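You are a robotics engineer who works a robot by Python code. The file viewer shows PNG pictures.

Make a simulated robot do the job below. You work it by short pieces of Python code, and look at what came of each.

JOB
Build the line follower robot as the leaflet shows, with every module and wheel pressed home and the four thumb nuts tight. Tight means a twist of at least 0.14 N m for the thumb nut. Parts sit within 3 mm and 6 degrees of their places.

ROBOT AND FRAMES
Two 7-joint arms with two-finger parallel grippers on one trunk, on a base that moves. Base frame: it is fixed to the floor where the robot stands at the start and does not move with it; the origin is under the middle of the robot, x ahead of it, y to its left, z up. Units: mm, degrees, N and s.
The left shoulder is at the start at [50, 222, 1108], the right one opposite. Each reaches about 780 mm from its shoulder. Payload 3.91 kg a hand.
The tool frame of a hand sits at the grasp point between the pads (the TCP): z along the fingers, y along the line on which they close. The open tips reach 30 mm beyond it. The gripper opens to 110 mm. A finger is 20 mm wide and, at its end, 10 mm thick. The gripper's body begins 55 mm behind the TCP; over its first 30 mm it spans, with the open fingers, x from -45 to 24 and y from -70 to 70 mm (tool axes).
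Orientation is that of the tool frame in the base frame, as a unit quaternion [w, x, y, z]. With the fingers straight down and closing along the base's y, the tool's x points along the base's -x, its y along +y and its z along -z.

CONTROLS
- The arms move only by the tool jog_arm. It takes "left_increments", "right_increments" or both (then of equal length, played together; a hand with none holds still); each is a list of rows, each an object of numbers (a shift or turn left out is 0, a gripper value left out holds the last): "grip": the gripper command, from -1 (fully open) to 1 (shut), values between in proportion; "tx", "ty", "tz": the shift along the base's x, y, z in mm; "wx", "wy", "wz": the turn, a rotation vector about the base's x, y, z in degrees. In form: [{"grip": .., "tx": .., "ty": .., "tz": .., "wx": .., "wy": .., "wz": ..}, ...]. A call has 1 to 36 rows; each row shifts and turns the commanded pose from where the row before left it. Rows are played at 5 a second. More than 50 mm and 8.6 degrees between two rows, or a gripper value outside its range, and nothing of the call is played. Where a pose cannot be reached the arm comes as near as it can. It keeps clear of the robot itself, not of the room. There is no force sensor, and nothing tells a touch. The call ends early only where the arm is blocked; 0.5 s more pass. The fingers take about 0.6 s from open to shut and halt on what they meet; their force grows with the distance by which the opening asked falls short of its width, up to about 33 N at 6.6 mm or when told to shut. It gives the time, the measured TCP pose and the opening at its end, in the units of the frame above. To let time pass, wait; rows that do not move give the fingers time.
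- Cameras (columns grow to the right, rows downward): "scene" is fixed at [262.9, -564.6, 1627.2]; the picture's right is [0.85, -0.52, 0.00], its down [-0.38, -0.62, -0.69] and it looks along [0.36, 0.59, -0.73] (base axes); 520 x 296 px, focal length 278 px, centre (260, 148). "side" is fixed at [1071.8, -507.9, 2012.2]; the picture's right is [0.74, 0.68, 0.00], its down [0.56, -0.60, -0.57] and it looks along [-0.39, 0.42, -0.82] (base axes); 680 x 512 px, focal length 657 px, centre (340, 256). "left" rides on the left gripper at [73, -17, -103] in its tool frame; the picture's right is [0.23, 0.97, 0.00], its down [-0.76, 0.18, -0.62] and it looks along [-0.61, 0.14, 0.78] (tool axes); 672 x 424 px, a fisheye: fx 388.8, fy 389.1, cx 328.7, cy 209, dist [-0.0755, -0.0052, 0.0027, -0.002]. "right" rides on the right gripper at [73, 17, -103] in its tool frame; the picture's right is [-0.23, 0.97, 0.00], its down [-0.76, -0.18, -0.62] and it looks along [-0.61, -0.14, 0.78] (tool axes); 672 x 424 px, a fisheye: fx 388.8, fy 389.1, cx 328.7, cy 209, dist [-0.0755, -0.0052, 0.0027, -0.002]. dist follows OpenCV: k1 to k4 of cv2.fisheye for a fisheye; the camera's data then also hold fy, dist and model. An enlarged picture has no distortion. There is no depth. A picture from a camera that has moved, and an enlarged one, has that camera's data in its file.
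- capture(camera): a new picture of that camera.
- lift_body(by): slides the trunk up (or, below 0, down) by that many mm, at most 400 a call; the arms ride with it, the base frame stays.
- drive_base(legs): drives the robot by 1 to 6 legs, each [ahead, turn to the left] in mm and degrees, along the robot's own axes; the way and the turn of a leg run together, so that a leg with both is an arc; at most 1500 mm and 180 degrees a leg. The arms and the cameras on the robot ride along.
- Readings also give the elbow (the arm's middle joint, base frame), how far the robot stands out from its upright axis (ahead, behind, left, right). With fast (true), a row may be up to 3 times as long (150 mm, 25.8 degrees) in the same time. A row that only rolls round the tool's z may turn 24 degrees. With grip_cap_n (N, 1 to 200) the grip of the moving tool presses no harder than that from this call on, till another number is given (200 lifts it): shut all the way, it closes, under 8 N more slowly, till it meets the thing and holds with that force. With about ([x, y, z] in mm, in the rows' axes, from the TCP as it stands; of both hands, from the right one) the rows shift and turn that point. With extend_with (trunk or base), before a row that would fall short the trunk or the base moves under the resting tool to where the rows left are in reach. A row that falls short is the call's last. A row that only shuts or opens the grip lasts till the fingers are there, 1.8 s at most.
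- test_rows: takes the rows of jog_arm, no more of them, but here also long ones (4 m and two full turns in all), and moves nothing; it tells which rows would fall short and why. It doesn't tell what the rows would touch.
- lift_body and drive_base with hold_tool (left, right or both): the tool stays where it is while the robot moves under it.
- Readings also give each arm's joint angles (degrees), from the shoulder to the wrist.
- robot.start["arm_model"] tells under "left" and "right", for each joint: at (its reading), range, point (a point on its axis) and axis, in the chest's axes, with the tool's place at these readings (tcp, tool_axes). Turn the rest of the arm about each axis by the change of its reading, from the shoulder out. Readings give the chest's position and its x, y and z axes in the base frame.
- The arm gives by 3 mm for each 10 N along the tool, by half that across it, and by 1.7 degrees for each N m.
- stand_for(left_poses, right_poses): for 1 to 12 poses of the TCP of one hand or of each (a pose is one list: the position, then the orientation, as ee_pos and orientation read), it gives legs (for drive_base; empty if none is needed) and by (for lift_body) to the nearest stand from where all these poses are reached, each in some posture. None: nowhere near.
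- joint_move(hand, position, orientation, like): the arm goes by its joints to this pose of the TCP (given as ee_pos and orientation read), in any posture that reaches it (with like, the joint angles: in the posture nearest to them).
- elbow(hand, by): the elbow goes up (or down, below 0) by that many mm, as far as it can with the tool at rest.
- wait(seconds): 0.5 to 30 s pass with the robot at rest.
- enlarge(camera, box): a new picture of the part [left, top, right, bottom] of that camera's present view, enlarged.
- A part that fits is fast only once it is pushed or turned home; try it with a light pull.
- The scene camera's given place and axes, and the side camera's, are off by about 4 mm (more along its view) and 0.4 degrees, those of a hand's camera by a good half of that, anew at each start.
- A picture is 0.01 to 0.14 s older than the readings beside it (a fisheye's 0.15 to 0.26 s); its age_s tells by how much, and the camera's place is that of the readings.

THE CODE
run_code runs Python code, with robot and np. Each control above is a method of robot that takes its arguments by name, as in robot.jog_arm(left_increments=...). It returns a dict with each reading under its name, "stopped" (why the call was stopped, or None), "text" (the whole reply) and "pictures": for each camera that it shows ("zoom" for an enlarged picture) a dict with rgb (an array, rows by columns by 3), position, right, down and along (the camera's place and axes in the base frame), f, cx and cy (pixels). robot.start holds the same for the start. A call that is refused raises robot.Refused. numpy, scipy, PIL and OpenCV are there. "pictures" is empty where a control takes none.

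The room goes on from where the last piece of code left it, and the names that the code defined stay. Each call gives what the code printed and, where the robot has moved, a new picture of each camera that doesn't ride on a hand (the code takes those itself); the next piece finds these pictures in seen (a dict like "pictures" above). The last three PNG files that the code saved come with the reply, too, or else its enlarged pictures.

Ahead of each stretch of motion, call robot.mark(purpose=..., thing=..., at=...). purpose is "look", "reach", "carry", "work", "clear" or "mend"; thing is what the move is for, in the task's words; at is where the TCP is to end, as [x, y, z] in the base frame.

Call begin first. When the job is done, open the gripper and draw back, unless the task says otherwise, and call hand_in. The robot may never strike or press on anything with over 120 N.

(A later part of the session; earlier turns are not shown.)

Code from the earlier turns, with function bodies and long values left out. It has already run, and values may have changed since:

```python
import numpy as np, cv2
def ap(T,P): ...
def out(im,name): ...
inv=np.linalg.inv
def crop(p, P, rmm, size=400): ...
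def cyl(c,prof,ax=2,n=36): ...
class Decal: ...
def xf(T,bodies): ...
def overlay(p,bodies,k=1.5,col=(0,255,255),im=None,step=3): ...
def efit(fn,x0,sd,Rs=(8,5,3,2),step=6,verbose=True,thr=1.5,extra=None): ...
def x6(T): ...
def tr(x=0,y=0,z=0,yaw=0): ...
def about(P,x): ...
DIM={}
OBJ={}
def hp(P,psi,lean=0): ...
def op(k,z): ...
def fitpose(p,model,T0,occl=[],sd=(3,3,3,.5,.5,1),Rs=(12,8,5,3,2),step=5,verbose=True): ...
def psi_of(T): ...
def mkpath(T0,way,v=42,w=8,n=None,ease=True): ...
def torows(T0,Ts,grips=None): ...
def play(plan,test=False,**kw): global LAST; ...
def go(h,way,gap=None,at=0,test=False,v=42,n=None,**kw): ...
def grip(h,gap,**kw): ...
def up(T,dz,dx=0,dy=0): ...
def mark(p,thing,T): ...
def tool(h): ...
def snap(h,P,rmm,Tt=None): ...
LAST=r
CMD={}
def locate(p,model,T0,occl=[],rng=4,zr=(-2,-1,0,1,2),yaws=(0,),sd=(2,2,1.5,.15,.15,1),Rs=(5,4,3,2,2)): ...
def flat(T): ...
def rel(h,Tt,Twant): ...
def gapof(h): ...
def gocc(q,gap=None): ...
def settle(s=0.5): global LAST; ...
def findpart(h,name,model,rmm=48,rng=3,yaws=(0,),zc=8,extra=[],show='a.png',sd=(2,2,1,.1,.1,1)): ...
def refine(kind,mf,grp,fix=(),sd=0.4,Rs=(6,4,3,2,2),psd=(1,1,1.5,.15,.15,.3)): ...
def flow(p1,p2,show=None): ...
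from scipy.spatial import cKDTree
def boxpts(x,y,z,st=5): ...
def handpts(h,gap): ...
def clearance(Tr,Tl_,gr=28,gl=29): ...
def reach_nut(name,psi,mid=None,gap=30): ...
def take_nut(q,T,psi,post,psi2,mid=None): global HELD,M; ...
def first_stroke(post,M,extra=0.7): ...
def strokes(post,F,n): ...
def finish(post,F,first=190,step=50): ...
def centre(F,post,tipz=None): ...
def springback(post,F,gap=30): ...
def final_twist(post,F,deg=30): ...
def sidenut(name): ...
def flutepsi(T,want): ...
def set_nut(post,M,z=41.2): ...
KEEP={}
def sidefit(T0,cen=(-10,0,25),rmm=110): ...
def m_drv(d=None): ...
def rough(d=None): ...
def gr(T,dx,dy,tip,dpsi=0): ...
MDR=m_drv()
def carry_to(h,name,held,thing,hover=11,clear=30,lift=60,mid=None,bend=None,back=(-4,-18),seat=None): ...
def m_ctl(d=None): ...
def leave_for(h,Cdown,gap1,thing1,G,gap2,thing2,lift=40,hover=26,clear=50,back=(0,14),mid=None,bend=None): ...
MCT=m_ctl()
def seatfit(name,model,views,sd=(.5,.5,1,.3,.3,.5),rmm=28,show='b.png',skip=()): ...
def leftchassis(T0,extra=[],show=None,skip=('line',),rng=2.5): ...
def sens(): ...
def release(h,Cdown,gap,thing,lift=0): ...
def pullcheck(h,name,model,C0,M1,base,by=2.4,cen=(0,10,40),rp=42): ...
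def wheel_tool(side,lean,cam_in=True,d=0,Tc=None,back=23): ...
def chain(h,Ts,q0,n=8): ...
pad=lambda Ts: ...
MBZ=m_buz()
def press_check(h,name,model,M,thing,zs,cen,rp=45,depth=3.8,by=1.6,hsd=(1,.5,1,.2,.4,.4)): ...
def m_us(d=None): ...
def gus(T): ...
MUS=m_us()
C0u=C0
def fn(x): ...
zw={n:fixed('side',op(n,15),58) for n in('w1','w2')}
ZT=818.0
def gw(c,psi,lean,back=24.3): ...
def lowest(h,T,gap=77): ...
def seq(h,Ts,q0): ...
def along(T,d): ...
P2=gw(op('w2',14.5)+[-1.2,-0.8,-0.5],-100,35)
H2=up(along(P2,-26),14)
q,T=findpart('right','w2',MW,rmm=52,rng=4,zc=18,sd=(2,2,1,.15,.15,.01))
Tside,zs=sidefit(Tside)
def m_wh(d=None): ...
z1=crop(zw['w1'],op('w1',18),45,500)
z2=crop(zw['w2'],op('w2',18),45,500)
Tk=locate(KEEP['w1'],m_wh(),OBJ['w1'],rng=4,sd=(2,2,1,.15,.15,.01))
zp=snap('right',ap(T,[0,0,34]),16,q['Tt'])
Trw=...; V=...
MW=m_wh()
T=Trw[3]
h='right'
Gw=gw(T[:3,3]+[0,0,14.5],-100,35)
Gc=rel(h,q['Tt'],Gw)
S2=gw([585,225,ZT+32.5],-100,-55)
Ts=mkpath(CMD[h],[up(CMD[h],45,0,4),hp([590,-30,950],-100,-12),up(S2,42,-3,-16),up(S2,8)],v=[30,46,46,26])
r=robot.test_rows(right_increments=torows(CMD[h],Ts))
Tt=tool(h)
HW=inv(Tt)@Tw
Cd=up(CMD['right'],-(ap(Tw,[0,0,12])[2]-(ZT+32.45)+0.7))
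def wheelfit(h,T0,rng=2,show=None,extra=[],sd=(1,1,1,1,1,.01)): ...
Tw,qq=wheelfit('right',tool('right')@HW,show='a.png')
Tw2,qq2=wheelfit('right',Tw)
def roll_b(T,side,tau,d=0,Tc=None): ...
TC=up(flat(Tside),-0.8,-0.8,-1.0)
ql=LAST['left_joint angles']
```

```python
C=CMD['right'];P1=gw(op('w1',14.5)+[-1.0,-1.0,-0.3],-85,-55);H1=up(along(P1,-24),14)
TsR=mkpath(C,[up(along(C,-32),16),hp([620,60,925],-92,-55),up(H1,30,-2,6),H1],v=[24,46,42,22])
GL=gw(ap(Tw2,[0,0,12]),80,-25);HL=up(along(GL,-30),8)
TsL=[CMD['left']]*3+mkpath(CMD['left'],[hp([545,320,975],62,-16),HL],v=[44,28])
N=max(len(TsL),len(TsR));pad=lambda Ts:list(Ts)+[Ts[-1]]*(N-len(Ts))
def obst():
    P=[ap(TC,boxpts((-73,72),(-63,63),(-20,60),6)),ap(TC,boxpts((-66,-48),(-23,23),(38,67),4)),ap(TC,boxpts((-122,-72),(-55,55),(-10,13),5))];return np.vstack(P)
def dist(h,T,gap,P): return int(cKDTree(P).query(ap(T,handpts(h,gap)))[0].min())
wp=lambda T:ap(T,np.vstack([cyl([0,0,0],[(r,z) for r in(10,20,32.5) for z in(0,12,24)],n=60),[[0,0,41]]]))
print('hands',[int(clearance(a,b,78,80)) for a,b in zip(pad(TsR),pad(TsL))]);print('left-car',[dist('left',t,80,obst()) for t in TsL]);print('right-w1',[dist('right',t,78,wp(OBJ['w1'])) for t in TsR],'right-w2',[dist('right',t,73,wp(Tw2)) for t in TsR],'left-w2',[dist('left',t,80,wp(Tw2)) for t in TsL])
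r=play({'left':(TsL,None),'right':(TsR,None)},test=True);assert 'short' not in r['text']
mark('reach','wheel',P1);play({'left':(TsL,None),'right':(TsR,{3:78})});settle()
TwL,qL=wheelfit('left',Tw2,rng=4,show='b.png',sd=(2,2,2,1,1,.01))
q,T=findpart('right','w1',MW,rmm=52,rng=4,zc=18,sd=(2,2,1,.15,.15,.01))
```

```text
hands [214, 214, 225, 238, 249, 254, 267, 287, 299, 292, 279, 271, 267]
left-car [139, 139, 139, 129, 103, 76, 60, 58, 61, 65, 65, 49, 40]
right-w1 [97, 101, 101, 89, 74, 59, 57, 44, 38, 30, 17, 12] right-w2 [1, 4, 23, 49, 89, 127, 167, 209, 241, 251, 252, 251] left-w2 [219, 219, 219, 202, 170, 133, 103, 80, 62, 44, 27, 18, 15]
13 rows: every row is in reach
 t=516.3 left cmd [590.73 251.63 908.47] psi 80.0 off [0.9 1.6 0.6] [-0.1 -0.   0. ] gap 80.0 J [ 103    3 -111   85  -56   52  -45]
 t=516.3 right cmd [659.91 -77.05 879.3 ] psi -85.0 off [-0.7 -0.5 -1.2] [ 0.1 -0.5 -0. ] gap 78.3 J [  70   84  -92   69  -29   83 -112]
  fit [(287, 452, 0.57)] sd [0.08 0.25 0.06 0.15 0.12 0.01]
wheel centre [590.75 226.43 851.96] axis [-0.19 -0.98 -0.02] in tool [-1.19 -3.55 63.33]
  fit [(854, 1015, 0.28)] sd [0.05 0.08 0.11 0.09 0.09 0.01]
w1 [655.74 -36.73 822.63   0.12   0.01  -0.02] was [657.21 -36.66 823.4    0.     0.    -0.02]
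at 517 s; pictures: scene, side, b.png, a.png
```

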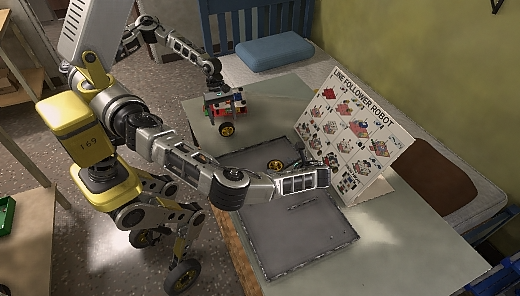

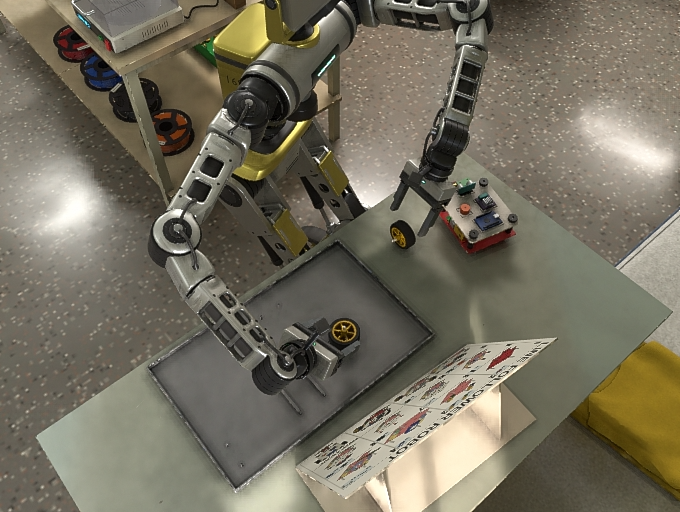

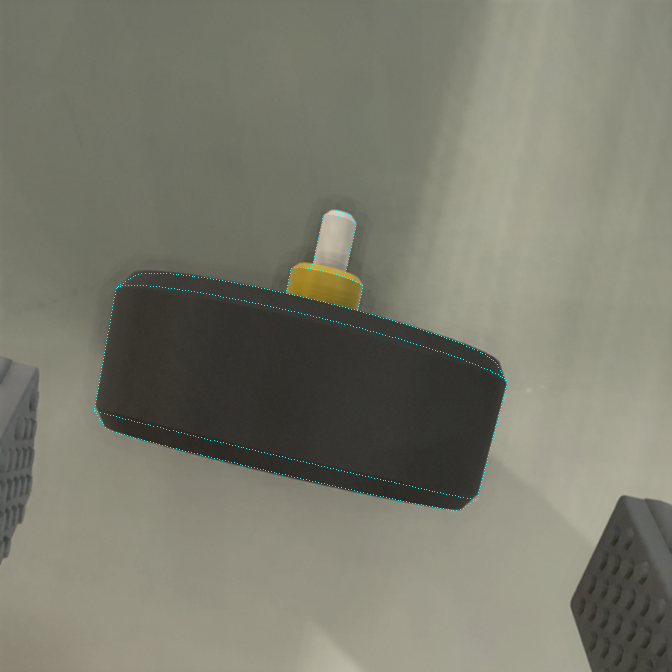

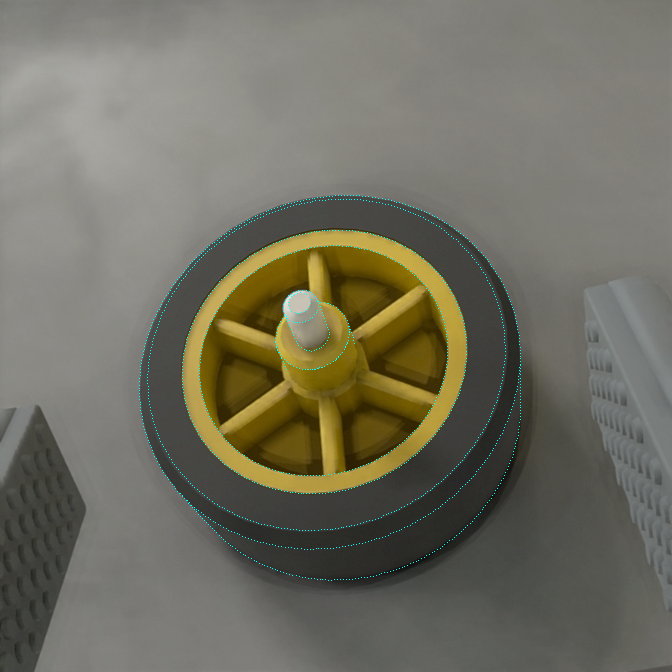

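```python
def upright(T,zc=12):
    ax=T[:3,2]*[1,1,0];ax/=np.linalg.norm(ax);R=np.stack([np.cross([0,0,1.],ax),[0,0,1.],ax],1);o=np.eye(4);o[:3,:3]=R;o[:3,3]=ap(T,[0,0,zc])-zc*ax;return o
head=lambda T:np.degrees(np.arctan2(T[1,2],T[0,2]))
TwL=upright(TwL);GwL=gw(ap(TwL,[0,0,11]),head(TwL)+180,-25);GwL[:3,3]-=0.5*GwL[:3,1];GcL=rel('left',qL['Tt'],GwL)
GwR=gw(T[:3,3]+[0,0,14.8],-85,-55);GcR=rel('right',q['Tt'],GwR)
A=mkpath(CMD['left'],[along(GcL,-14),GcL],v=20,n=4);B=mkpath(CMD['right'],[up(along(GcR,-12),4),GcR],v=20,n=4);assert len(A)==len(B)
play({'left':(A+[GcL,GcL],{len(A)+1:0}),'right':(B+[GcR,GcR],{len(B)+1:0})});assert 61<gapof('left')<66 and 61<gapof('right')<66
HWL=inv(GwL)@TwL;HWR=inv(GwR)@tr(*T[:3,3])
def wheel_goal(side,d,tau=0,Tc=None,dz=0):
    """wheel frame with the hub d mm off the motor's face"""
    Tc=TC if Tc is None else Tc;o=np.eye(4);o[:3,:3]=np.stack([np.cross([0,0,1.],[0,-side,0]),[0,0,1.],[0,-side,0]],1);o[:3,3]=[28,side*(59.5+31.3+d),10.8+dz]
    return Tc@about([28,0,10.8+dz],[0,0,0,0,tau,0])@o
FL_=wheel_goal(1,24,-15,dz=5)@inv(HWL);S1=gw([690,175,ZT+32.5],-50,35)
m1=hp([585,330,975],76,-25);m2=FL_.copy();m2[:3,3]=[665,500,965]
TsL=mkpath(CMD['left'],[up(CMD['left'],55,-3,8),m1,m2,up(FL_,36,-4,8),FL_],v=[30,46,46,40,24])
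TsR=mkpath(CMD['right'],[up(CMD['right'],45,0,2),hp([672,50,945],-68,-12),up(S1,40,-3,-12),up(S1,8)],v=[30,46,46,26])
N=max(len(TsL),len(TsR));print(len(TsL),len(TsR));O=obst()
print('hands',[int(clearance(a,b,64,64)) for a,b in zip(pad(TsR),pad(TsL))]);print('left-car',[dist('left',t,64,O) for t in TsL],'wheel-car',[int(cKDTree(O).query(wp(t@HWL))[0].min()) for t in TsL]);print('right-car',[dist('right',t,64,O) for t in TsR],'wheel z',[int(wp(t@HWR)[:,2].min()) for t in TsR])
r=play({'left':(TsL,None),'right':(TsR,None)},test=True)
```

```text
t=519.4 left cmd [592.36 236.65 872.61] psi 78.9 off [-1.1  0.1  0.3] [-0.  -0.   0.2] gap 63.3 J [  99   -1 -114   82  -57   49  -47]
 t=519.4 right cmd [658.35 -56.39 852.39] psi -84.9 off [-0.7  0.8 -0.7] [ 0.1 -0.5 -0.1] gap 63.6 J [  67   82  -93   72  -27   78 -114]
16 17
hands [231, 233, 234, 231, 239, 240, 247, 255, 261, 249, 218, 190, 169, 151, 142, 139, 139]
left-car [28, 42, 61, 68, 49, 42, 36, 37, 44, 46, 38, 33, 33, 30, 28, 27] wheel-car [92, 90, 86, 68, 37, 20, 16, 15, 16, 21, 27, 25, 17, 14, 12, 10]
right-car [311, 310, 305, 293, 275, 254, 232, 213, 195, 168, 139, 110, 81, 53, 30, 16, 11] wheel z [837, 861, 873, 879, 884, 887, 889, 888, 886, 882, 878, 873, 868, 862, 854, 835, 826]
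17 rows: every row is in reach
at 519 s; pictures: scene, side
```

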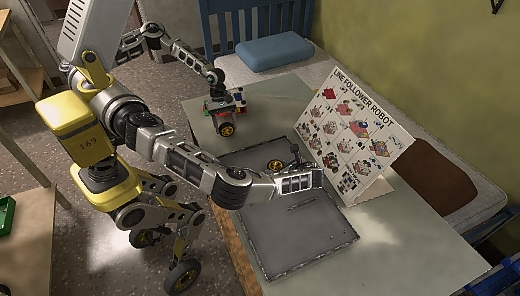

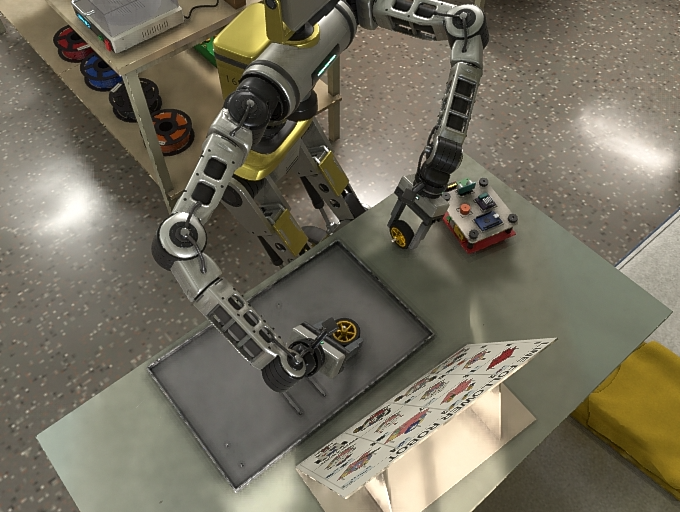

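```python
S1=gw([700,160,ZT+32.5],-42,35)
m1=hp([580,330,988],76,-25);m2=FL_.copy();m2[:3,3]=[665,505,972]
TsL=mkpath(CMD['left'],[up(CMD['left'],62,-4,6),m1,m2,up(FL_,38,-3,10),FL_],v=[32,46,46,40,24])
TsR=mkpath(CMD['right'],[up(CMD['right'],48,0,2),hp([676,45,948],-64,-12),up(S1,42,-3,-10),up(S1,7)],v=[30,46,46,26])
N=max(len(TsL),len(TsR))
print('left-car',[dist('left',t,64,O) for t in TsL],'wheel-car',[int(cKDTree(O).query(wp(t@HWL))[0].min()) for t in TsL]);dr=[dist('right',t,64,O) for t in TsR+[S1]];print('right-car',dr,'wheel z',[int(wp(t@HWR)[:,2].min()) for t in TsR]);assert min(dr)>20
r=play({'left':(TsL,None),'right':(TsR,None)},test=True);assert 'short' not in r['text']
mark('carry','wheel',FL_);play({'left':(TsL,None),'right':(TsR,None)});settle()
TwR,qR=wheelfit('right',tool('right')@HWR,show='a.png')
TwL,qL=wheelfit('left',tool('left')@HWL,show='b.png',sd=(1,1,1,1,1,.01))
```

```text
left-car [29, 44, 65, 79, 63, 56, 50, 48, 54, 56, 52, 42, 37, 35, 31, 28, 27] wheel-car [92, 91, 89, 78, 53, 36, 32, 28, 25, 24, 32, 34, 27, 19, 15, 12, 10]
right-car [311, 310, 305, 293, 276, 255, 235, 216, 198, 177, 150, 122, 95, 70, 52, 42, 37, 36] wheel z [837, 863, 876, 882, 887, 890, 892, 891, 889, 885, 881, 876, 870, 864, 855, 835, 825]
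17 rows: every row is in reach
 t=523.2 left cmd [746.62 472.59 877.03] psi 68.0 off [-0.1 -0.7  0.7] [-0.  -0.   0.2] gap 63.3 J [  88   12 -103   42  -53   70 -108]
 t=523.2 right cmd [689.81 169.51 877.41] psi -42.0 off [ 1.  -0.6 -3.6] [0.  0.  0.6] gap 63.6 J [  92   38 -106  109 -122   97  -51]
  fit [(823, 997, 0.3)] sd [0.05 0.07 0.08 0.11 0.12 0.01]
wheel centre [703.3  157.73 855.14] axis [-0.74  0.67  0.01] in tool [-2.46 -0.29 25.66]
  fit [(275, 430, 0.23)] sd [0.08 0.19 0.08 0.18 0.11 0.01]
wheel centre [746.67 458.4  858.48] axis [-0.38 -0.93  0.01] in tool [ 1.76 -0.07 23.12]
at 524 s; pictures: scene, side, a.png, b.png
```

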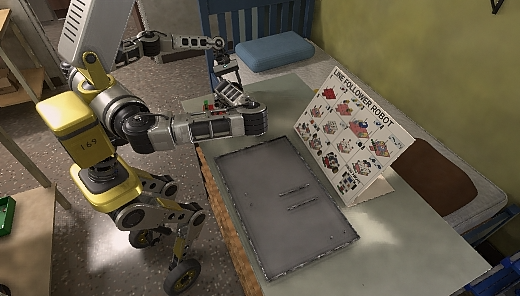

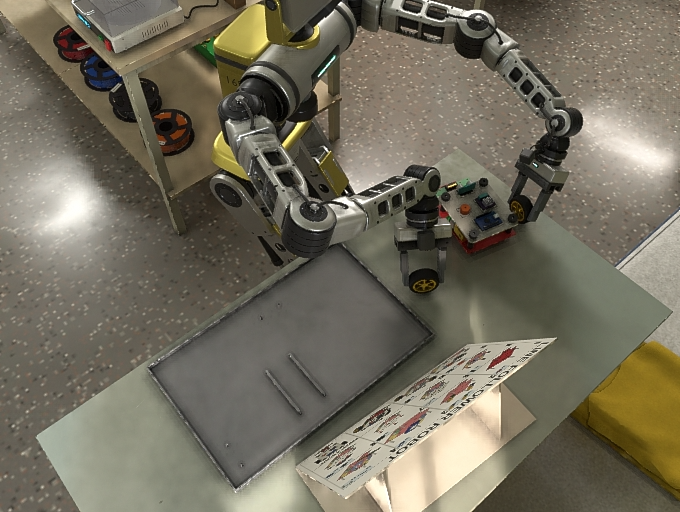

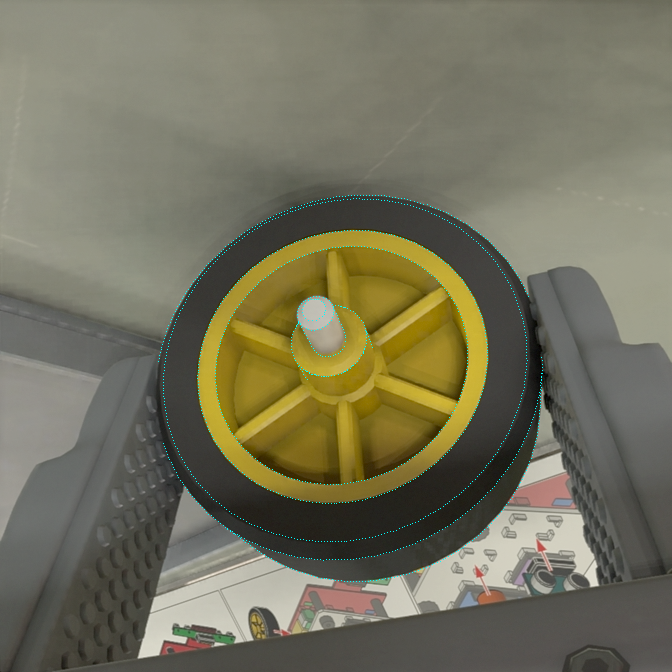

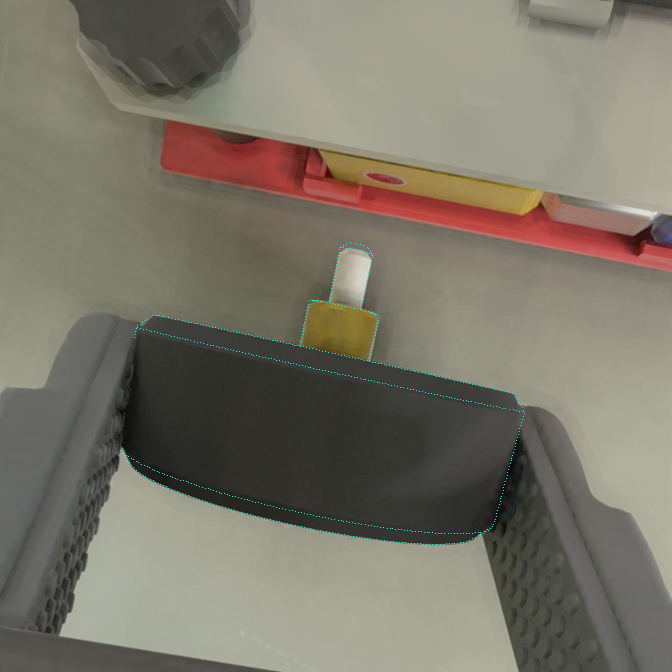

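```python
import inspect
import dis,io
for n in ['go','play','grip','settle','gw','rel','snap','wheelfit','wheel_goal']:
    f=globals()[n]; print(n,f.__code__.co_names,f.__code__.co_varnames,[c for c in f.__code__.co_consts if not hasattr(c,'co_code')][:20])
print(LAST['text'][:1500])
from PIL import Image
pl=robot.capture(camera='left')['pictures']['left']; pr=robot.capture(camera='right')['pictures']['right']; ps=robot.capture(camera='side')['pictures']['side']
Image.fromarray(pl['rgb']).save('/tmp/l.png');Image.fromarray(pr['rgb']).save('/tmp/r.png');Image.fromarray(ps['rgb']).save('/tmp/s.png')
```

```text
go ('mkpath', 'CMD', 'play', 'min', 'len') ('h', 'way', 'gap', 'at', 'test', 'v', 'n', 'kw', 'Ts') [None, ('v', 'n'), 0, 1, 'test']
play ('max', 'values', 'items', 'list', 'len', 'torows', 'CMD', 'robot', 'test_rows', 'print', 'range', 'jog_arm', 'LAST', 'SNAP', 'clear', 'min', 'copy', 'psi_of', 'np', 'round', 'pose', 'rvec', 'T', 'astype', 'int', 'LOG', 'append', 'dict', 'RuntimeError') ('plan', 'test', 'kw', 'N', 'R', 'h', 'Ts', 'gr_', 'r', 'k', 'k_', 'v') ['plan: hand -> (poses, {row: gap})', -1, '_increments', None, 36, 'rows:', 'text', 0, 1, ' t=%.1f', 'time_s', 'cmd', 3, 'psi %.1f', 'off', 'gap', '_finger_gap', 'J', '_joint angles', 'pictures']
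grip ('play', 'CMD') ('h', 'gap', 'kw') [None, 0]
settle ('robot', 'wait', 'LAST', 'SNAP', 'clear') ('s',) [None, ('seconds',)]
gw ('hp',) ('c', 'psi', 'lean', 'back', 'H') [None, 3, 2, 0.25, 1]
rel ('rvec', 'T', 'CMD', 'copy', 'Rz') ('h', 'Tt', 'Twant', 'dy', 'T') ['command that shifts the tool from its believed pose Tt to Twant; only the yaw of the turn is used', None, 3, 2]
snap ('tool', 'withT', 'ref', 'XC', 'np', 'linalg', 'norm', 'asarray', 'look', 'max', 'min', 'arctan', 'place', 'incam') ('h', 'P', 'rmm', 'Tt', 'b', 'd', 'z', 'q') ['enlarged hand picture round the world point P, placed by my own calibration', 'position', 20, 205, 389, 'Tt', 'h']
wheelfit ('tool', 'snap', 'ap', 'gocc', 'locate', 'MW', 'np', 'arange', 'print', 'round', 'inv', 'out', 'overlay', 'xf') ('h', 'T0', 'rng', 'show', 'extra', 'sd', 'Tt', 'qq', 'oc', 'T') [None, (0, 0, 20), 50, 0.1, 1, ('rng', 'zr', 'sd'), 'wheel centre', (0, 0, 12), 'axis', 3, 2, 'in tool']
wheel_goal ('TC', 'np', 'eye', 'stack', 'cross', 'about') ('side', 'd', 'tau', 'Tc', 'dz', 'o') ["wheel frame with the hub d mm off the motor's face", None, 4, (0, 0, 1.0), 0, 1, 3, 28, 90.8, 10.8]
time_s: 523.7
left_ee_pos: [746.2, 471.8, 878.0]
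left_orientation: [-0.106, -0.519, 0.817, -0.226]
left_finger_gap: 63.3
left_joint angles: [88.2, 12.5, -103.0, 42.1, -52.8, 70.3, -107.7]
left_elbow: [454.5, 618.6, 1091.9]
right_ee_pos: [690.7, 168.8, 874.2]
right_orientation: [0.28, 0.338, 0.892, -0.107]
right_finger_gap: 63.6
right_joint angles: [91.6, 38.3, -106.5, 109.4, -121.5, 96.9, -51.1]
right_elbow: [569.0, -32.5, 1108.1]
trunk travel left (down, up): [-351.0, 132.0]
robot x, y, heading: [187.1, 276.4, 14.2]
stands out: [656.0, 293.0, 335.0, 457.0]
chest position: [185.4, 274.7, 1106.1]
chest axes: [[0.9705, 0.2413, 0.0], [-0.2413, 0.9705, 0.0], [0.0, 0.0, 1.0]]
at 524 s; pictures: l.png, r.png, s.png
```

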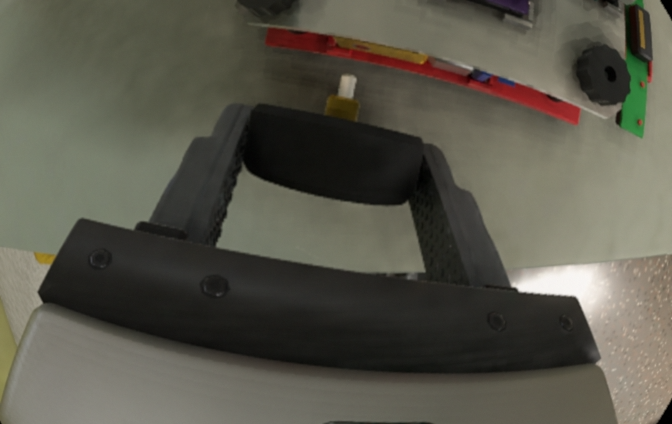

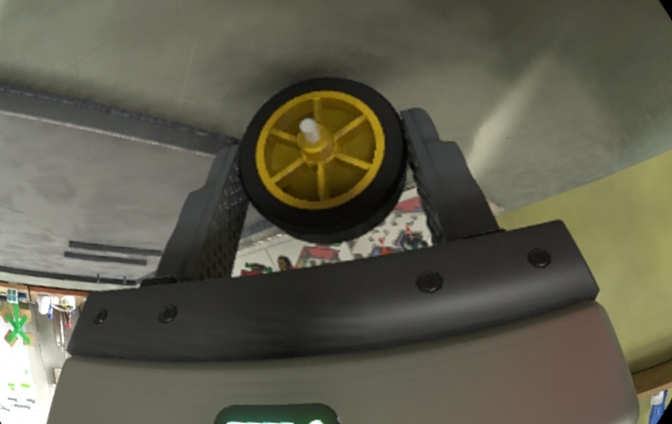

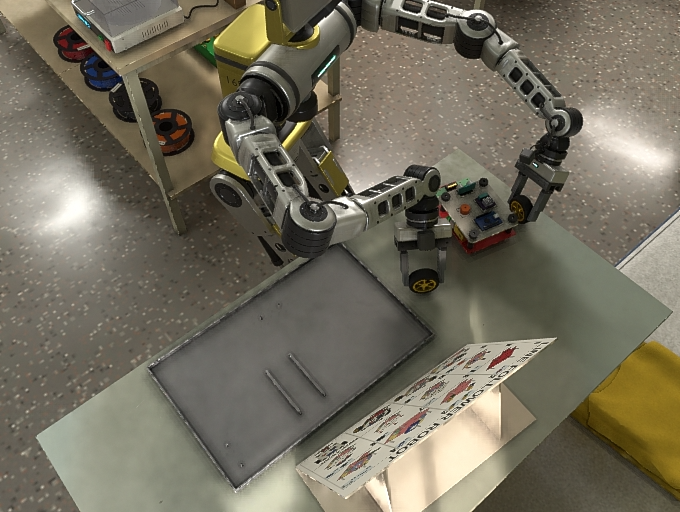

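```python
print(np.round(TwR,3)); print(np.round(CMD['right'],3)); print(np.round(tool('right'),3))
T,q=wheelfit('right',TwR,show='wr')
print(np.round(T,3)); print(ZT)
print(dis.Bytecode(gw).dis()[:3000])
```

```text
[[  0.67   0.05  -0.74 712.22]
 [  0.74   0.07   0.67 149.7 ]
 [  0.09  -1.     0.01 855.04]
 [  0.     0.     0.     1.  ]]
[[ -0.61   0.67   0.43 689.81]
 [  0.55   0.74  -0.38 169.51]
 [ -0.57   0.    -0.82 877.4 ]
 [  0.     0.     0.     1.  ]]
[[ -0.61   0.66   0.43 691.02]
 [  0.54   0.75  -0.38 169.03]
 [ -0.57  -0.    -0.82 874.78]
 [  0.     0.     0.     1.  ]]
  fit [(816, 994, 0.29)] sd [0.05 0.07 0.09 0.11 0.12 0.01]
wheel centre [703.31 157.71 855.14] axis [-0.74  0.67  0.01] in tool [-2.48 -0.3  25.67]
Traceback (most recent call last):
  File "code213", line 3, in <module>
    T,q=wheelfit('right',TwR,show='wr')
        ~~~~~~~~^^^^^^^^^^^^^^^^^^^^^^^
  File "code207", line 6, in wheelfit
    if show: out(overlay(qq,xf(T,MW)+oc),show)
             ~~~^^^^^^^^^^^^^^^^^^^^^^^^^^^^^^
  File "code16", line 19, in out
    def out(im,name): Image.fromarray(im).save(name)
                      ~~~~~~~~~~~~~~~~~~~~~~~~^^^^^^
ValueError: unknown file extension:
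at 524 s; pictures: 1234_zoom.png
```

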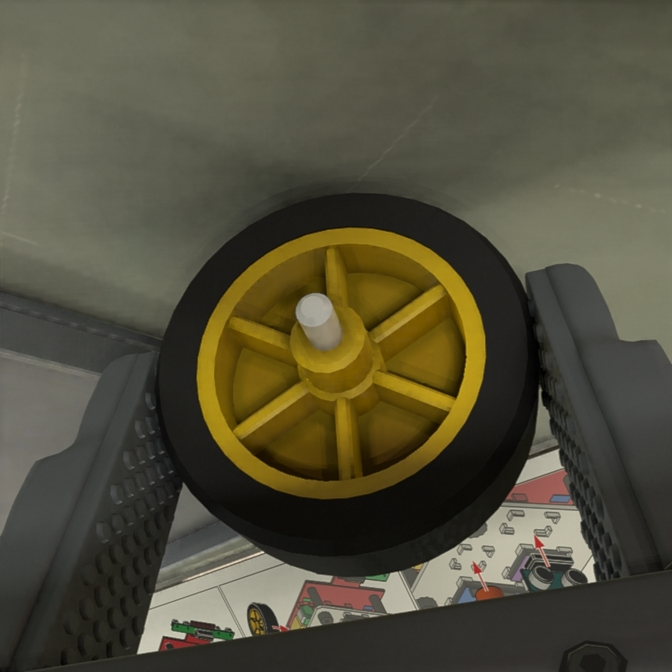

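```python
TwR=T
C=CMD['right'].copy(); C[2,3]-=4.9
mark('carry','wheel',C)
go('right',[C],n=2); settle()
T,q=wheelfit('right',tool('right')@inv(q['Tt'])@TwR,show='/tmp/wr.png')
```

```text
t=524.5 right cmd [689.81 169.51 872.51] psi -42.0 off [-0.7 -0.5 -0.6] [-0.1 -0.1  0.5] gap 63.6 J [  91   38 -107  109 -122   97  -51]
  fit [(449, 1063, 0.8)] sd [0.09 0.14 0.19 0.21 0.21 0.01]
wheel centre [721.81 141.66 833.31] axis [-0.75  0.66 -0.  ] in tool [-12.91   0.57  55.65]
at 525 s; pictures: scene, side, wr.png
```

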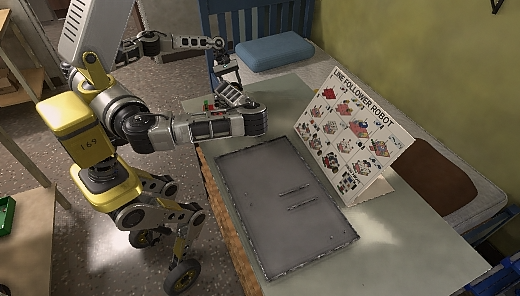

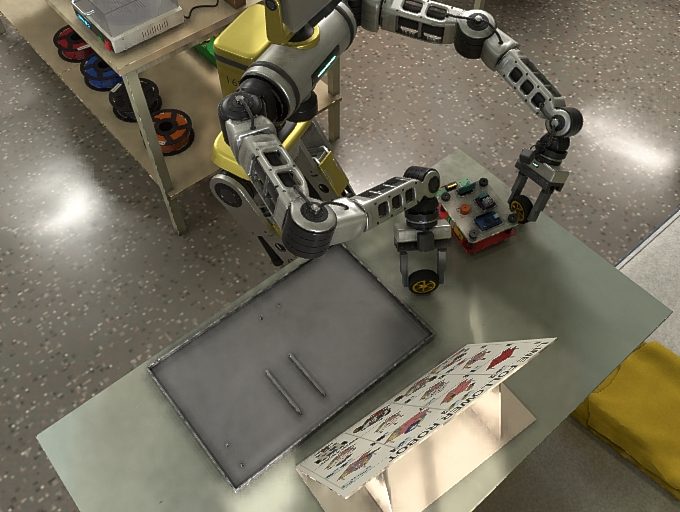

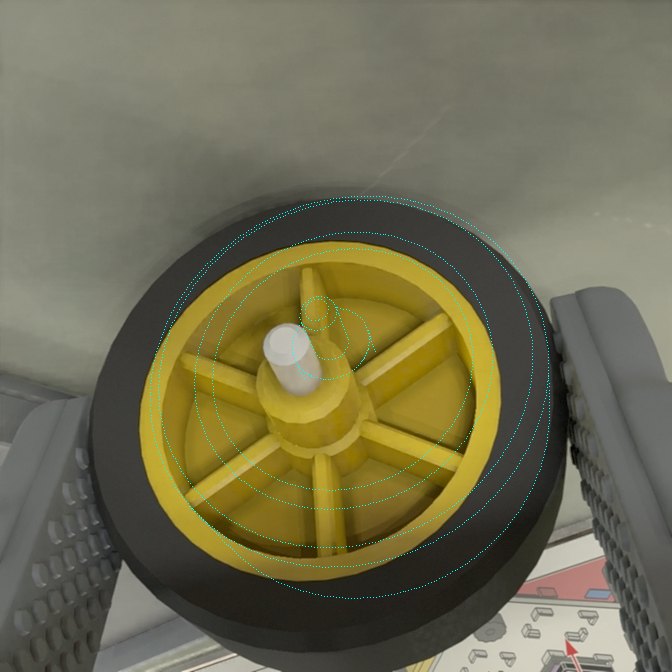

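```python
print(np.round(TwR,2))
T0=np.eye(4); z=np.array([-0.74,0.67,0.01]); z/=np.linalg.norm(z); x=np.cross([0,0,-1.],z); x/=np.linalg.norm(x); 
if x[0]<0: x=-x
T0[:3,:3]=np.stack([x,np.cross(z,x),z],1); T0[:3,3]=[712.22-1.3,149.7,855.04-2.3]
print(np.round(T0,2),np.round(tool('right')[:3,3],2))
T,q=wheelfit('right',T0,show='/tmp/wr.png')
```

```text
[[  1.     0.     0.   655.74]
 [ -0.     1.    -0.   -36.73]
 [ -0.     0.     1.   822.63]
 [  0.     0.     0.     1.  ]]
[[  0.67  -0.01  -0.74 710.92]
 [  0.74   0.01   0.67 149.7 ]
 [  0.    -1.     0.01 852.74]
 [  0.     0.     0.     1.  ]] [689.63 169.4  871.52]
  fit [(837, 999, 0.3)] sd [0.05 0.07 0.09 0.11 0.12 0.01]
wheel centre [701.95 158.1  851.91] axis [-0.74  0.67  0.01] in tool [-2.46 -0.29 25.65]
at 525 s; pictures: wr.png
```

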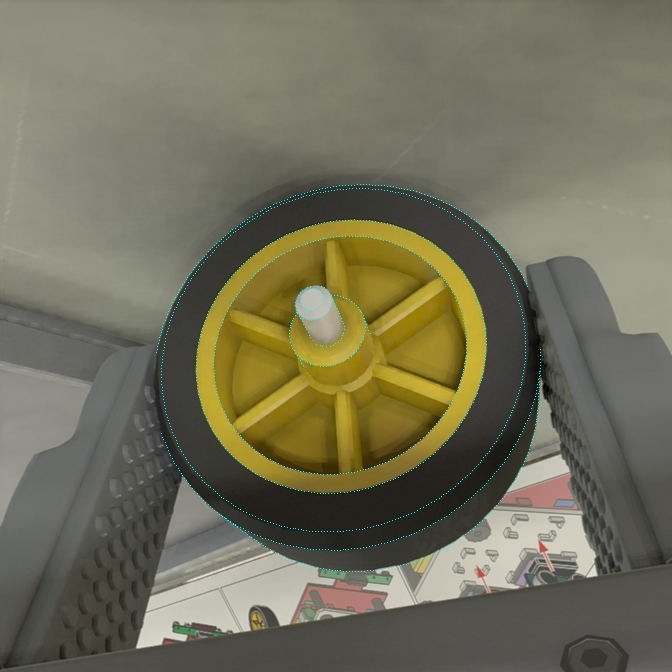

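```python
TwR=T; HWR=inv(tool('right'))@TwR
C=CMD['right'].copy(); C[2,3]-=1.8
mark('carry','wheel',C)
go('right',[C],n=1); settle()
TwR,q=wheelfit('right',tool('right')@HWR,show='/tmp/wr.png')
```

```text
t=525.3 right cmd [689.81 169.51 870.71] psi -42.0 off [-0.2  0.1  0.6] [-0.1 -0.1  0.5] gap 63.6 J [  91   38 -107  109 -122   97  -51]
  fit [(830, 995, 0.3)] sd [0.05 0.07 0.09 0.11 0.12 0.01]
wheel centre [702.38 158.96 851.84] axis [-0.74  0.67  0.01] in tool [-2.47 -0.3  25.65]
at 526 s; pictures: scene, side, wr.png
```

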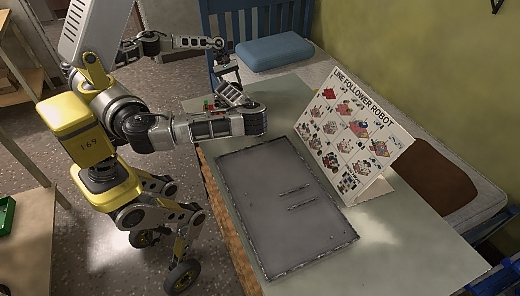

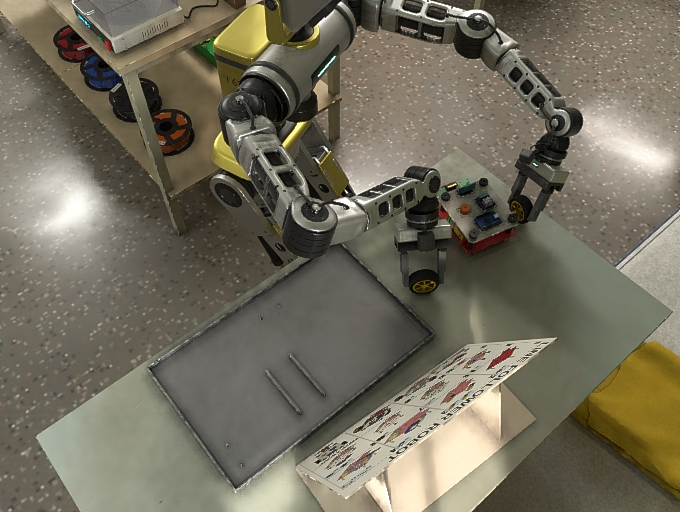

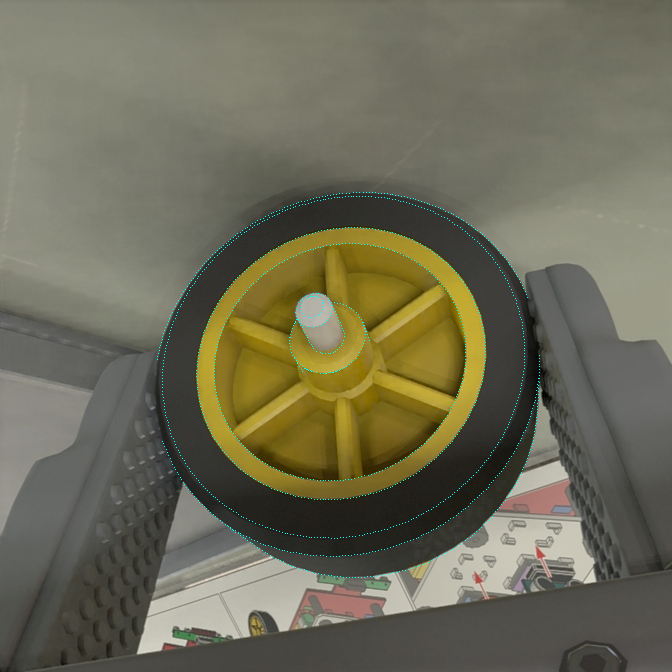

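```python
c=ap(TwR,(0,0,11)); psi=np.degrees(np.arctan2(-TwR[1,2],-TwR[0,2])); print(c,psi)
off=CMD['right'][:3,3]-tool('right')[:3,3]; print(off)
way=[gw(c,psi,l) for l in (35,20,5,-10,-25)]
for W in way: print(np.round(W[:3,3],1))
print(np.round(CMD['right'][:3,3],1))
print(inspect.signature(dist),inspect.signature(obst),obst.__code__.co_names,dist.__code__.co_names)
O=obst()
for W in way: print(dist('right',W,73,O))
go('right',way[1:],test=True)
```

```text
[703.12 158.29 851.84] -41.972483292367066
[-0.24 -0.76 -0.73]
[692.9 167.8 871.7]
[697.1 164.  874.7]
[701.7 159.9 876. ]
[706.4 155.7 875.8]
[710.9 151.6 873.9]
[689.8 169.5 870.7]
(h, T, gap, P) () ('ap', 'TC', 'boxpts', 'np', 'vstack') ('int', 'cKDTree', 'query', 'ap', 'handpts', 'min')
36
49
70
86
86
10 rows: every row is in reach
at 526 s; pictures: scene, side
```

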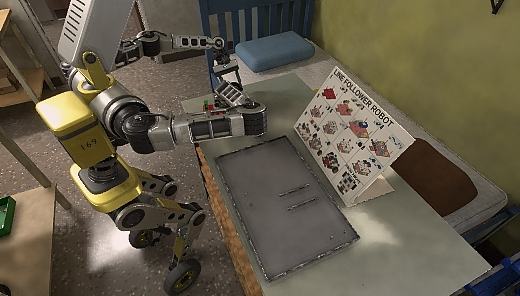

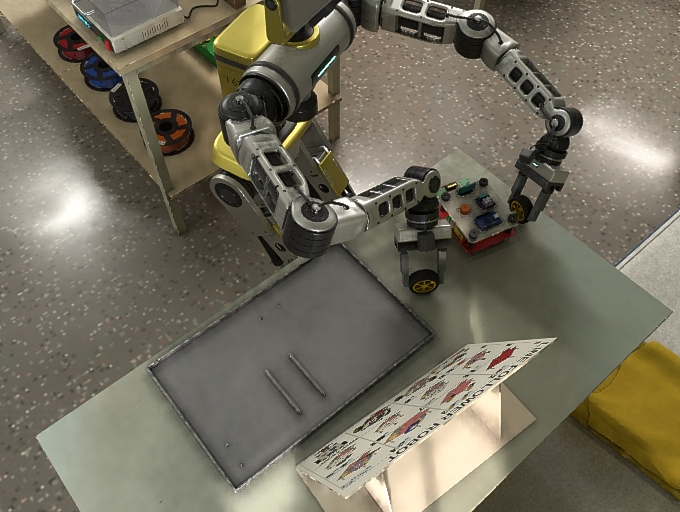

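```python
p=seen['side']
def gpt(p,u,v,z):
    d=np.array(p['along'])+np.array(p['right'])*(u-p['cx'])/p['f']+np.array(p['down'])*(v-p['cy'])/p['f']; o=np.array(p['position']); return o+d*(z-o[2])/d[2]
print([np.round(gpt(p,*uv,820)) for uv in [(297,468),(470,345)]],[np.round(gpt(p,*uv,1020)) for uv in [(345,497),(556,338)]])
W=way[-1]; print([np.round(ap(W,(0,0,-k))) for k in (0,100,200,300)])
```

```text
[array([ 768., -292.,  820.]), array([851., 120., 820.])] [array([ 900., -311., 1020.]), array([ 987.,  124., 1020.])]
[array([711., 152., 874.]), array([742., 123., 964.]), array([ 774.,   95., 1055.]), array([ 805.,   67., 1146.])]
at 526 s; pictures: none, as the robot has not moved
```

```python
C0=CMD['right'].copy()
Ts=[C0,C0,C0]+mkpath(C0,way[1:])
mark('reach','wheel',way[-1])
play({'right':(Ts,{0:73})}); settle()
T,q=wheelfit('right',TwR,rng=3,show='/tmp/wr.png')
```

```text
t=529.0 right cmd [710.92 151.61 873.86] psi -42.0 off [-1.  -0.   0.3] [ 0.5 -0.2  0.3] gap 73.3 J [ 81  48 -88  76 -70  87 -98]
  fit [(327, 447, 0.19)] sd [0.06 0.18 0.1  0.23 0.1  0.01]
wheel centre [700.02 158.14 851.71] axis [-0.74  0.67 -0.  ] in tool [ 1.26 -2.43 24.84]
at 530 s; pictures: scene, side, wr.png
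```

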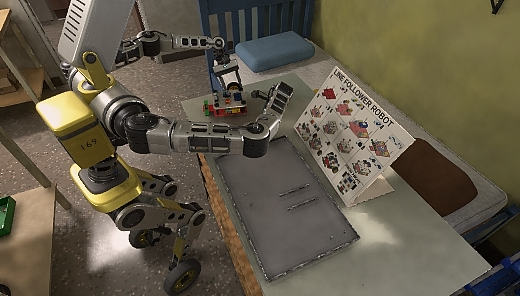

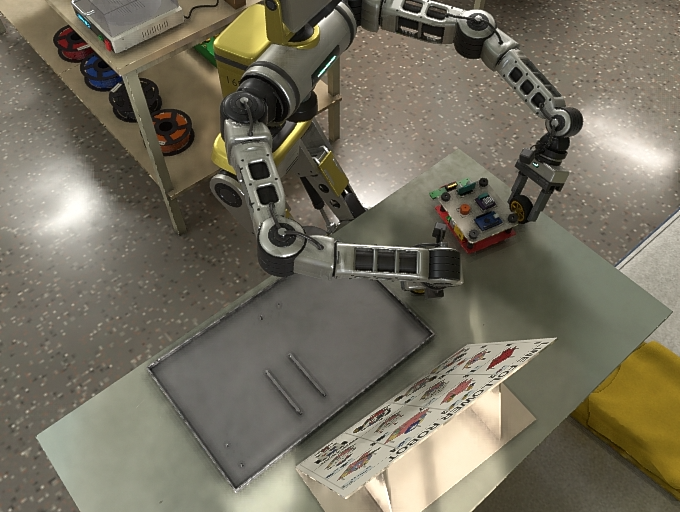

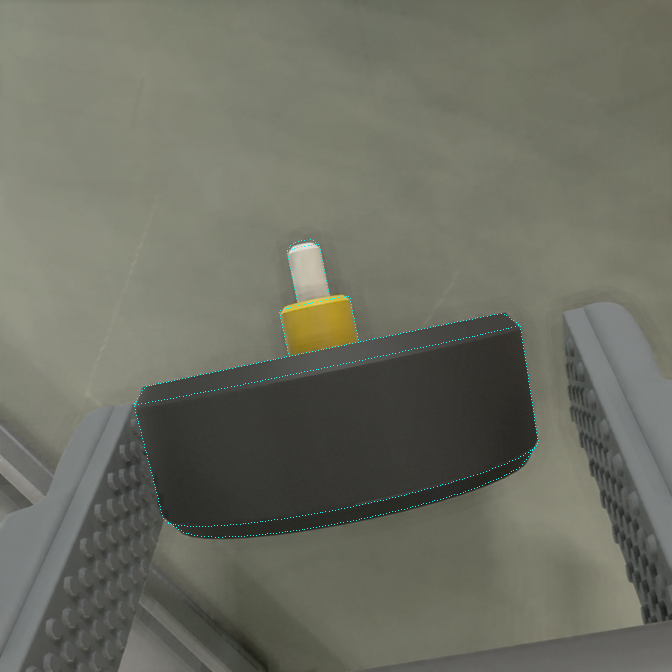

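```python
TwR=T
mark('reach','wheel',CMD['right'])
grip('right',0); settle()
T0=TwR.copy(); T0[:3,3]+=tool('right')[:3,1]*2.3
TwR,q=wheelfit('right',T0,rng=2,show='/tmp/wr.png'); HWR=inv(tool('right'))@TwR
print(np.round(HWR,3)); print(np.round(HWL,3))
```

```text
t=530.5 right cmd [710.92 151.61 873.86] psi -42.0 off [-1.   0.1  0.4] [ 0.2 -0.4  0.3] gap 63.3 J [ 81  48 -88  76 -70  87 -98]
  fit [(333, 426, 0.43)] sd [0.09 0.21 0.06 0.14 0.13 0.01]
wheel centre [701.74 159.54 851.74] axis [-0.75  0.66 -0.02] in tool [ 0.96 -0.25 24.86]
[[-0.   -0.44  0.9  -9.83]
 [ 1.   -0.01 -0.   -0.2 ]
 [ 0.01  0.9   0.44 19.61]
 [ 0.    0.    0.    1.  ]]
[[ 0.    0.42  0.91 -9.97]
 [-1.    0.    0.    0.25]
 [ 0.   -0.91  0.42 19.65]
 [ 0.    0.    0.    1.  ]]
at 531 s; pictures: scene, side, wr.png
```

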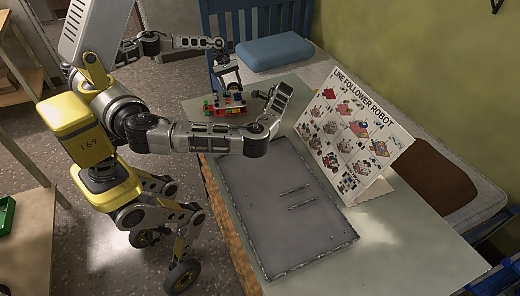

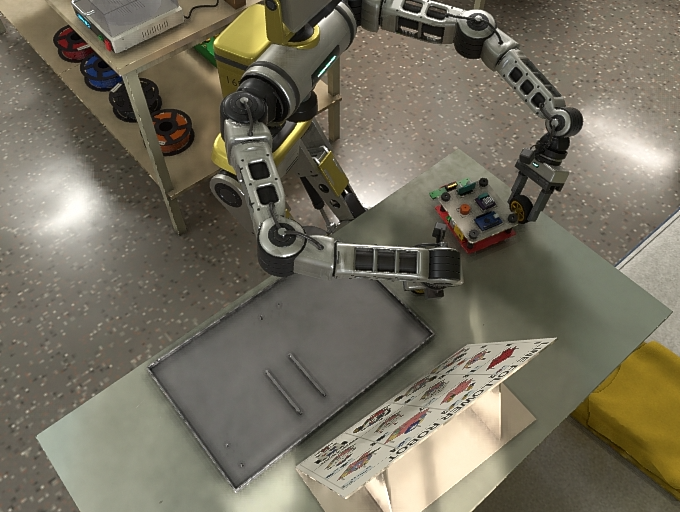

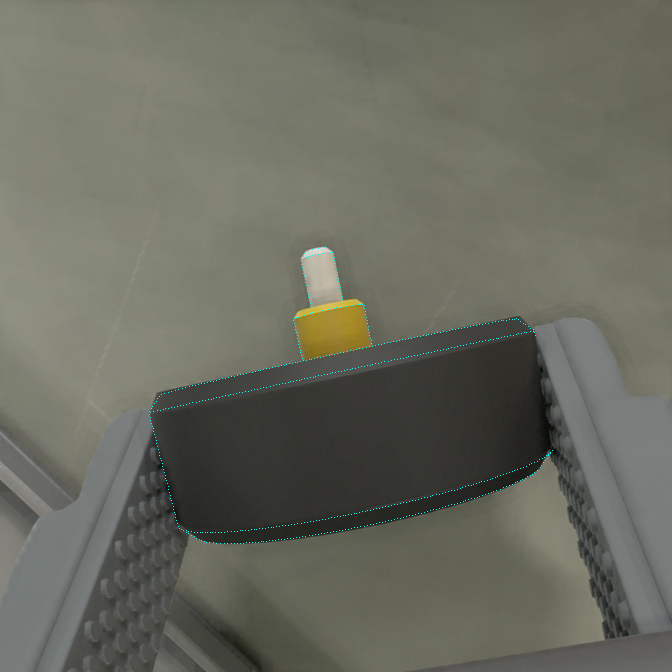

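```python
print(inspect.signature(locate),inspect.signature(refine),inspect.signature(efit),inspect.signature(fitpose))
print(type(MW),len(MW),[ (b if not isinstance(b,np.ndarray) else b.shape) if not isinstance(b,dict) else {k:(v.shape if hasattr(v,'shape') else v) for k,v in b.items()} for b in MW][:12].__repr__()[:1500])
res=[]
for dx in (0,0.5,1.0):
    T0=T.copy(); T0[:3,3]+=tool('right')[:3,1]*2.2+T[:3,2]*dx
    Tn,q=wheelfit('right',T0,rng=0.5,show='/tmp/wr.png'); res.append(Tn)
```

```text
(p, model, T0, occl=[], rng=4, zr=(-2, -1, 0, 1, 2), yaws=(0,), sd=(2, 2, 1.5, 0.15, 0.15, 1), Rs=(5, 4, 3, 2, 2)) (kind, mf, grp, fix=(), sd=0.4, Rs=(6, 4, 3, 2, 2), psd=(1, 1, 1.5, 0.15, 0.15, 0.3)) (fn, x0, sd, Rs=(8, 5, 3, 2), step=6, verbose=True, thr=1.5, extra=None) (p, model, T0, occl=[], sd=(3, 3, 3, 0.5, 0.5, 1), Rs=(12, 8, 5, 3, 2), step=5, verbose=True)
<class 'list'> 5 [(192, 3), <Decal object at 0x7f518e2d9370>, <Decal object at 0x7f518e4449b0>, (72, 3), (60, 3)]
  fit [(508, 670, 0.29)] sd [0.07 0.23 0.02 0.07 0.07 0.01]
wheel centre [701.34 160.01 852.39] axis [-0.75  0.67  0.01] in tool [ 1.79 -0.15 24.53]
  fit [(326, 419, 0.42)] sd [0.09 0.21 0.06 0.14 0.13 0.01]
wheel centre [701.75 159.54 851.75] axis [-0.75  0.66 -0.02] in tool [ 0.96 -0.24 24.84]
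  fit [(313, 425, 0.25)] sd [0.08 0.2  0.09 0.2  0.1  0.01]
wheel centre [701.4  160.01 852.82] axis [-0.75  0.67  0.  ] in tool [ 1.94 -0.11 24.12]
at 531 s; pictures: wr.png
```

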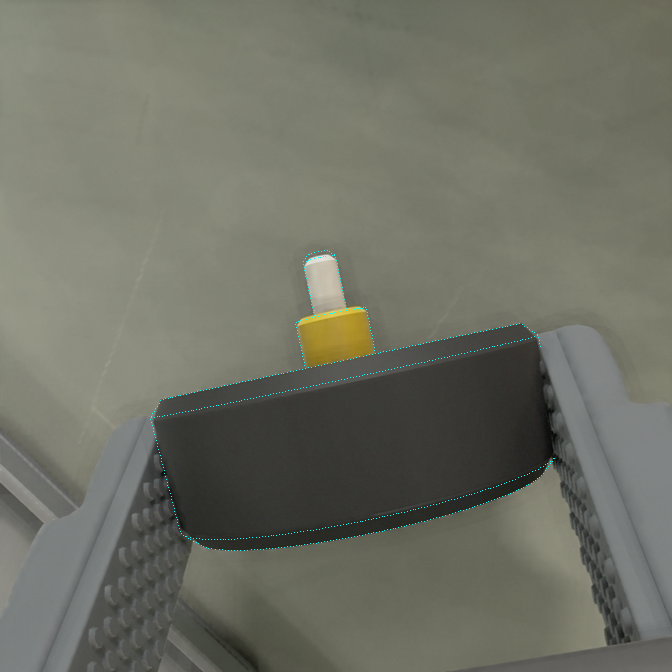

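```python
TwR=T.copy(); TwR[:3,3]+=tool('right')[:3,1]*2.28
HWR=inv(tool('right'))@TwR
G=wheel_goal(-1,22,0,dz=3); print(np.round(G,2))
# respin the wheel frame so that its x lies like the goal's (horizontal, same handedness)
def respin(H,side):
    G=wheel_goal(side,0,0); z=H[:3,2]; y=np.array([0,1.,0]); x=y-z*(y@z); x/=np.linalg.norm(x)
    best=None
    for s in (1,-1):
        R=H.copy(); R[:3,0]=s*x; R[:3,1]=np.cross(z,s*x)
        Tt=G@inv(R)
        if Tt[2,2]<0: best=R
    return best
HWR=respin(HWR,-1); print(np.round(HWR,3))
Gt=G@inv(HWR); print(np.round(Gt,2),psi_of(Gt))
HL=wheel_goal(1,0,-15)@inv(HWL); HR=wheel_goal(-1,0,0)@inv(HWR)
print('clear at home',clearance(HR,HL,65,65), dist('right',HR,65,obst()),dist('left',HL,65,obst()))
print(np.round(CMD['left'],2)); print(np.round(wheel_goal(1,24,-15,dz=5)@inv(HWL),2))
```

```text
[[ -0.93   0.     0.37 666.68]
 [  0.37   0.     0.93 260.2 ]
 [  0.     1.     0.   853.69]
 [  0.     0.     0.     1.  ]]
[[ 0.    0.42  0.91 -9.6 ]
 [-1.    0.    0.01 -0.21]
 [ 0.   -0.91  0.42 19.94]
 [ 0.    0.    0.    1.  ]]
[[  0.34   0.93   0.16 666.97]
 [  0.84  -0.37   0.39 260.37]
 [  0.42   0.    -0.91 875.82]
 [  0.     0.     0.     1.  ]] -111.72552280243549
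clear at home 68.78271238593146 3 3
[[ -0.44  -0.9    0.06 746.62]
 [ -0.8    0.36  -0.48 472.59]
 [  0.41  -0.26  -0.88 877.03]
 [  0.     0.     0.     1.  ]]
[[ -0.44  -0.9    0.06 746.62]
 [ -0.8    0.36  -0.48 472.59]
 [  0.41  -0.26  -0.88 877.03]
 [  0.     0.     0.     1.  ]]
at 531 s; pictures: none, as the robot has not moved
```

```python
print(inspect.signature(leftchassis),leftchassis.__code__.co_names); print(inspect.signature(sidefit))
Tt=tool('left'); Pm=ap(TC,(28,66,10.8))
q=snap('left',Pm,22,Tt)
out(q['rgb'],'/tmp/a.png')
TwL,q2=wheelfit('left',TwL,rng=1,show='/tmp/b.png')
print(np.round(inv(TC)@TwL,2))
```

```text
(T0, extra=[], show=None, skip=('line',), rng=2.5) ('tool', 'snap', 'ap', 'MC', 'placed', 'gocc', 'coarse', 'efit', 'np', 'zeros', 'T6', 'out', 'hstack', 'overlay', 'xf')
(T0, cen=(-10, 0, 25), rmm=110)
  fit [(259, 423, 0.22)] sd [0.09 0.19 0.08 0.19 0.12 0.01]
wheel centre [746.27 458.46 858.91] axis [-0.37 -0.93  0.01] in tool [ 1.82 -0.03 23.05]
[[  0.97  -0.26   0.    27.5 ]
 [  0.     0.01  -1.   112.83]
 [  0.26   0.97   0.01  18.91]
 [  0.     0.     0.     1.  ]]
at 531 s; pictures: a.png, b.png
```

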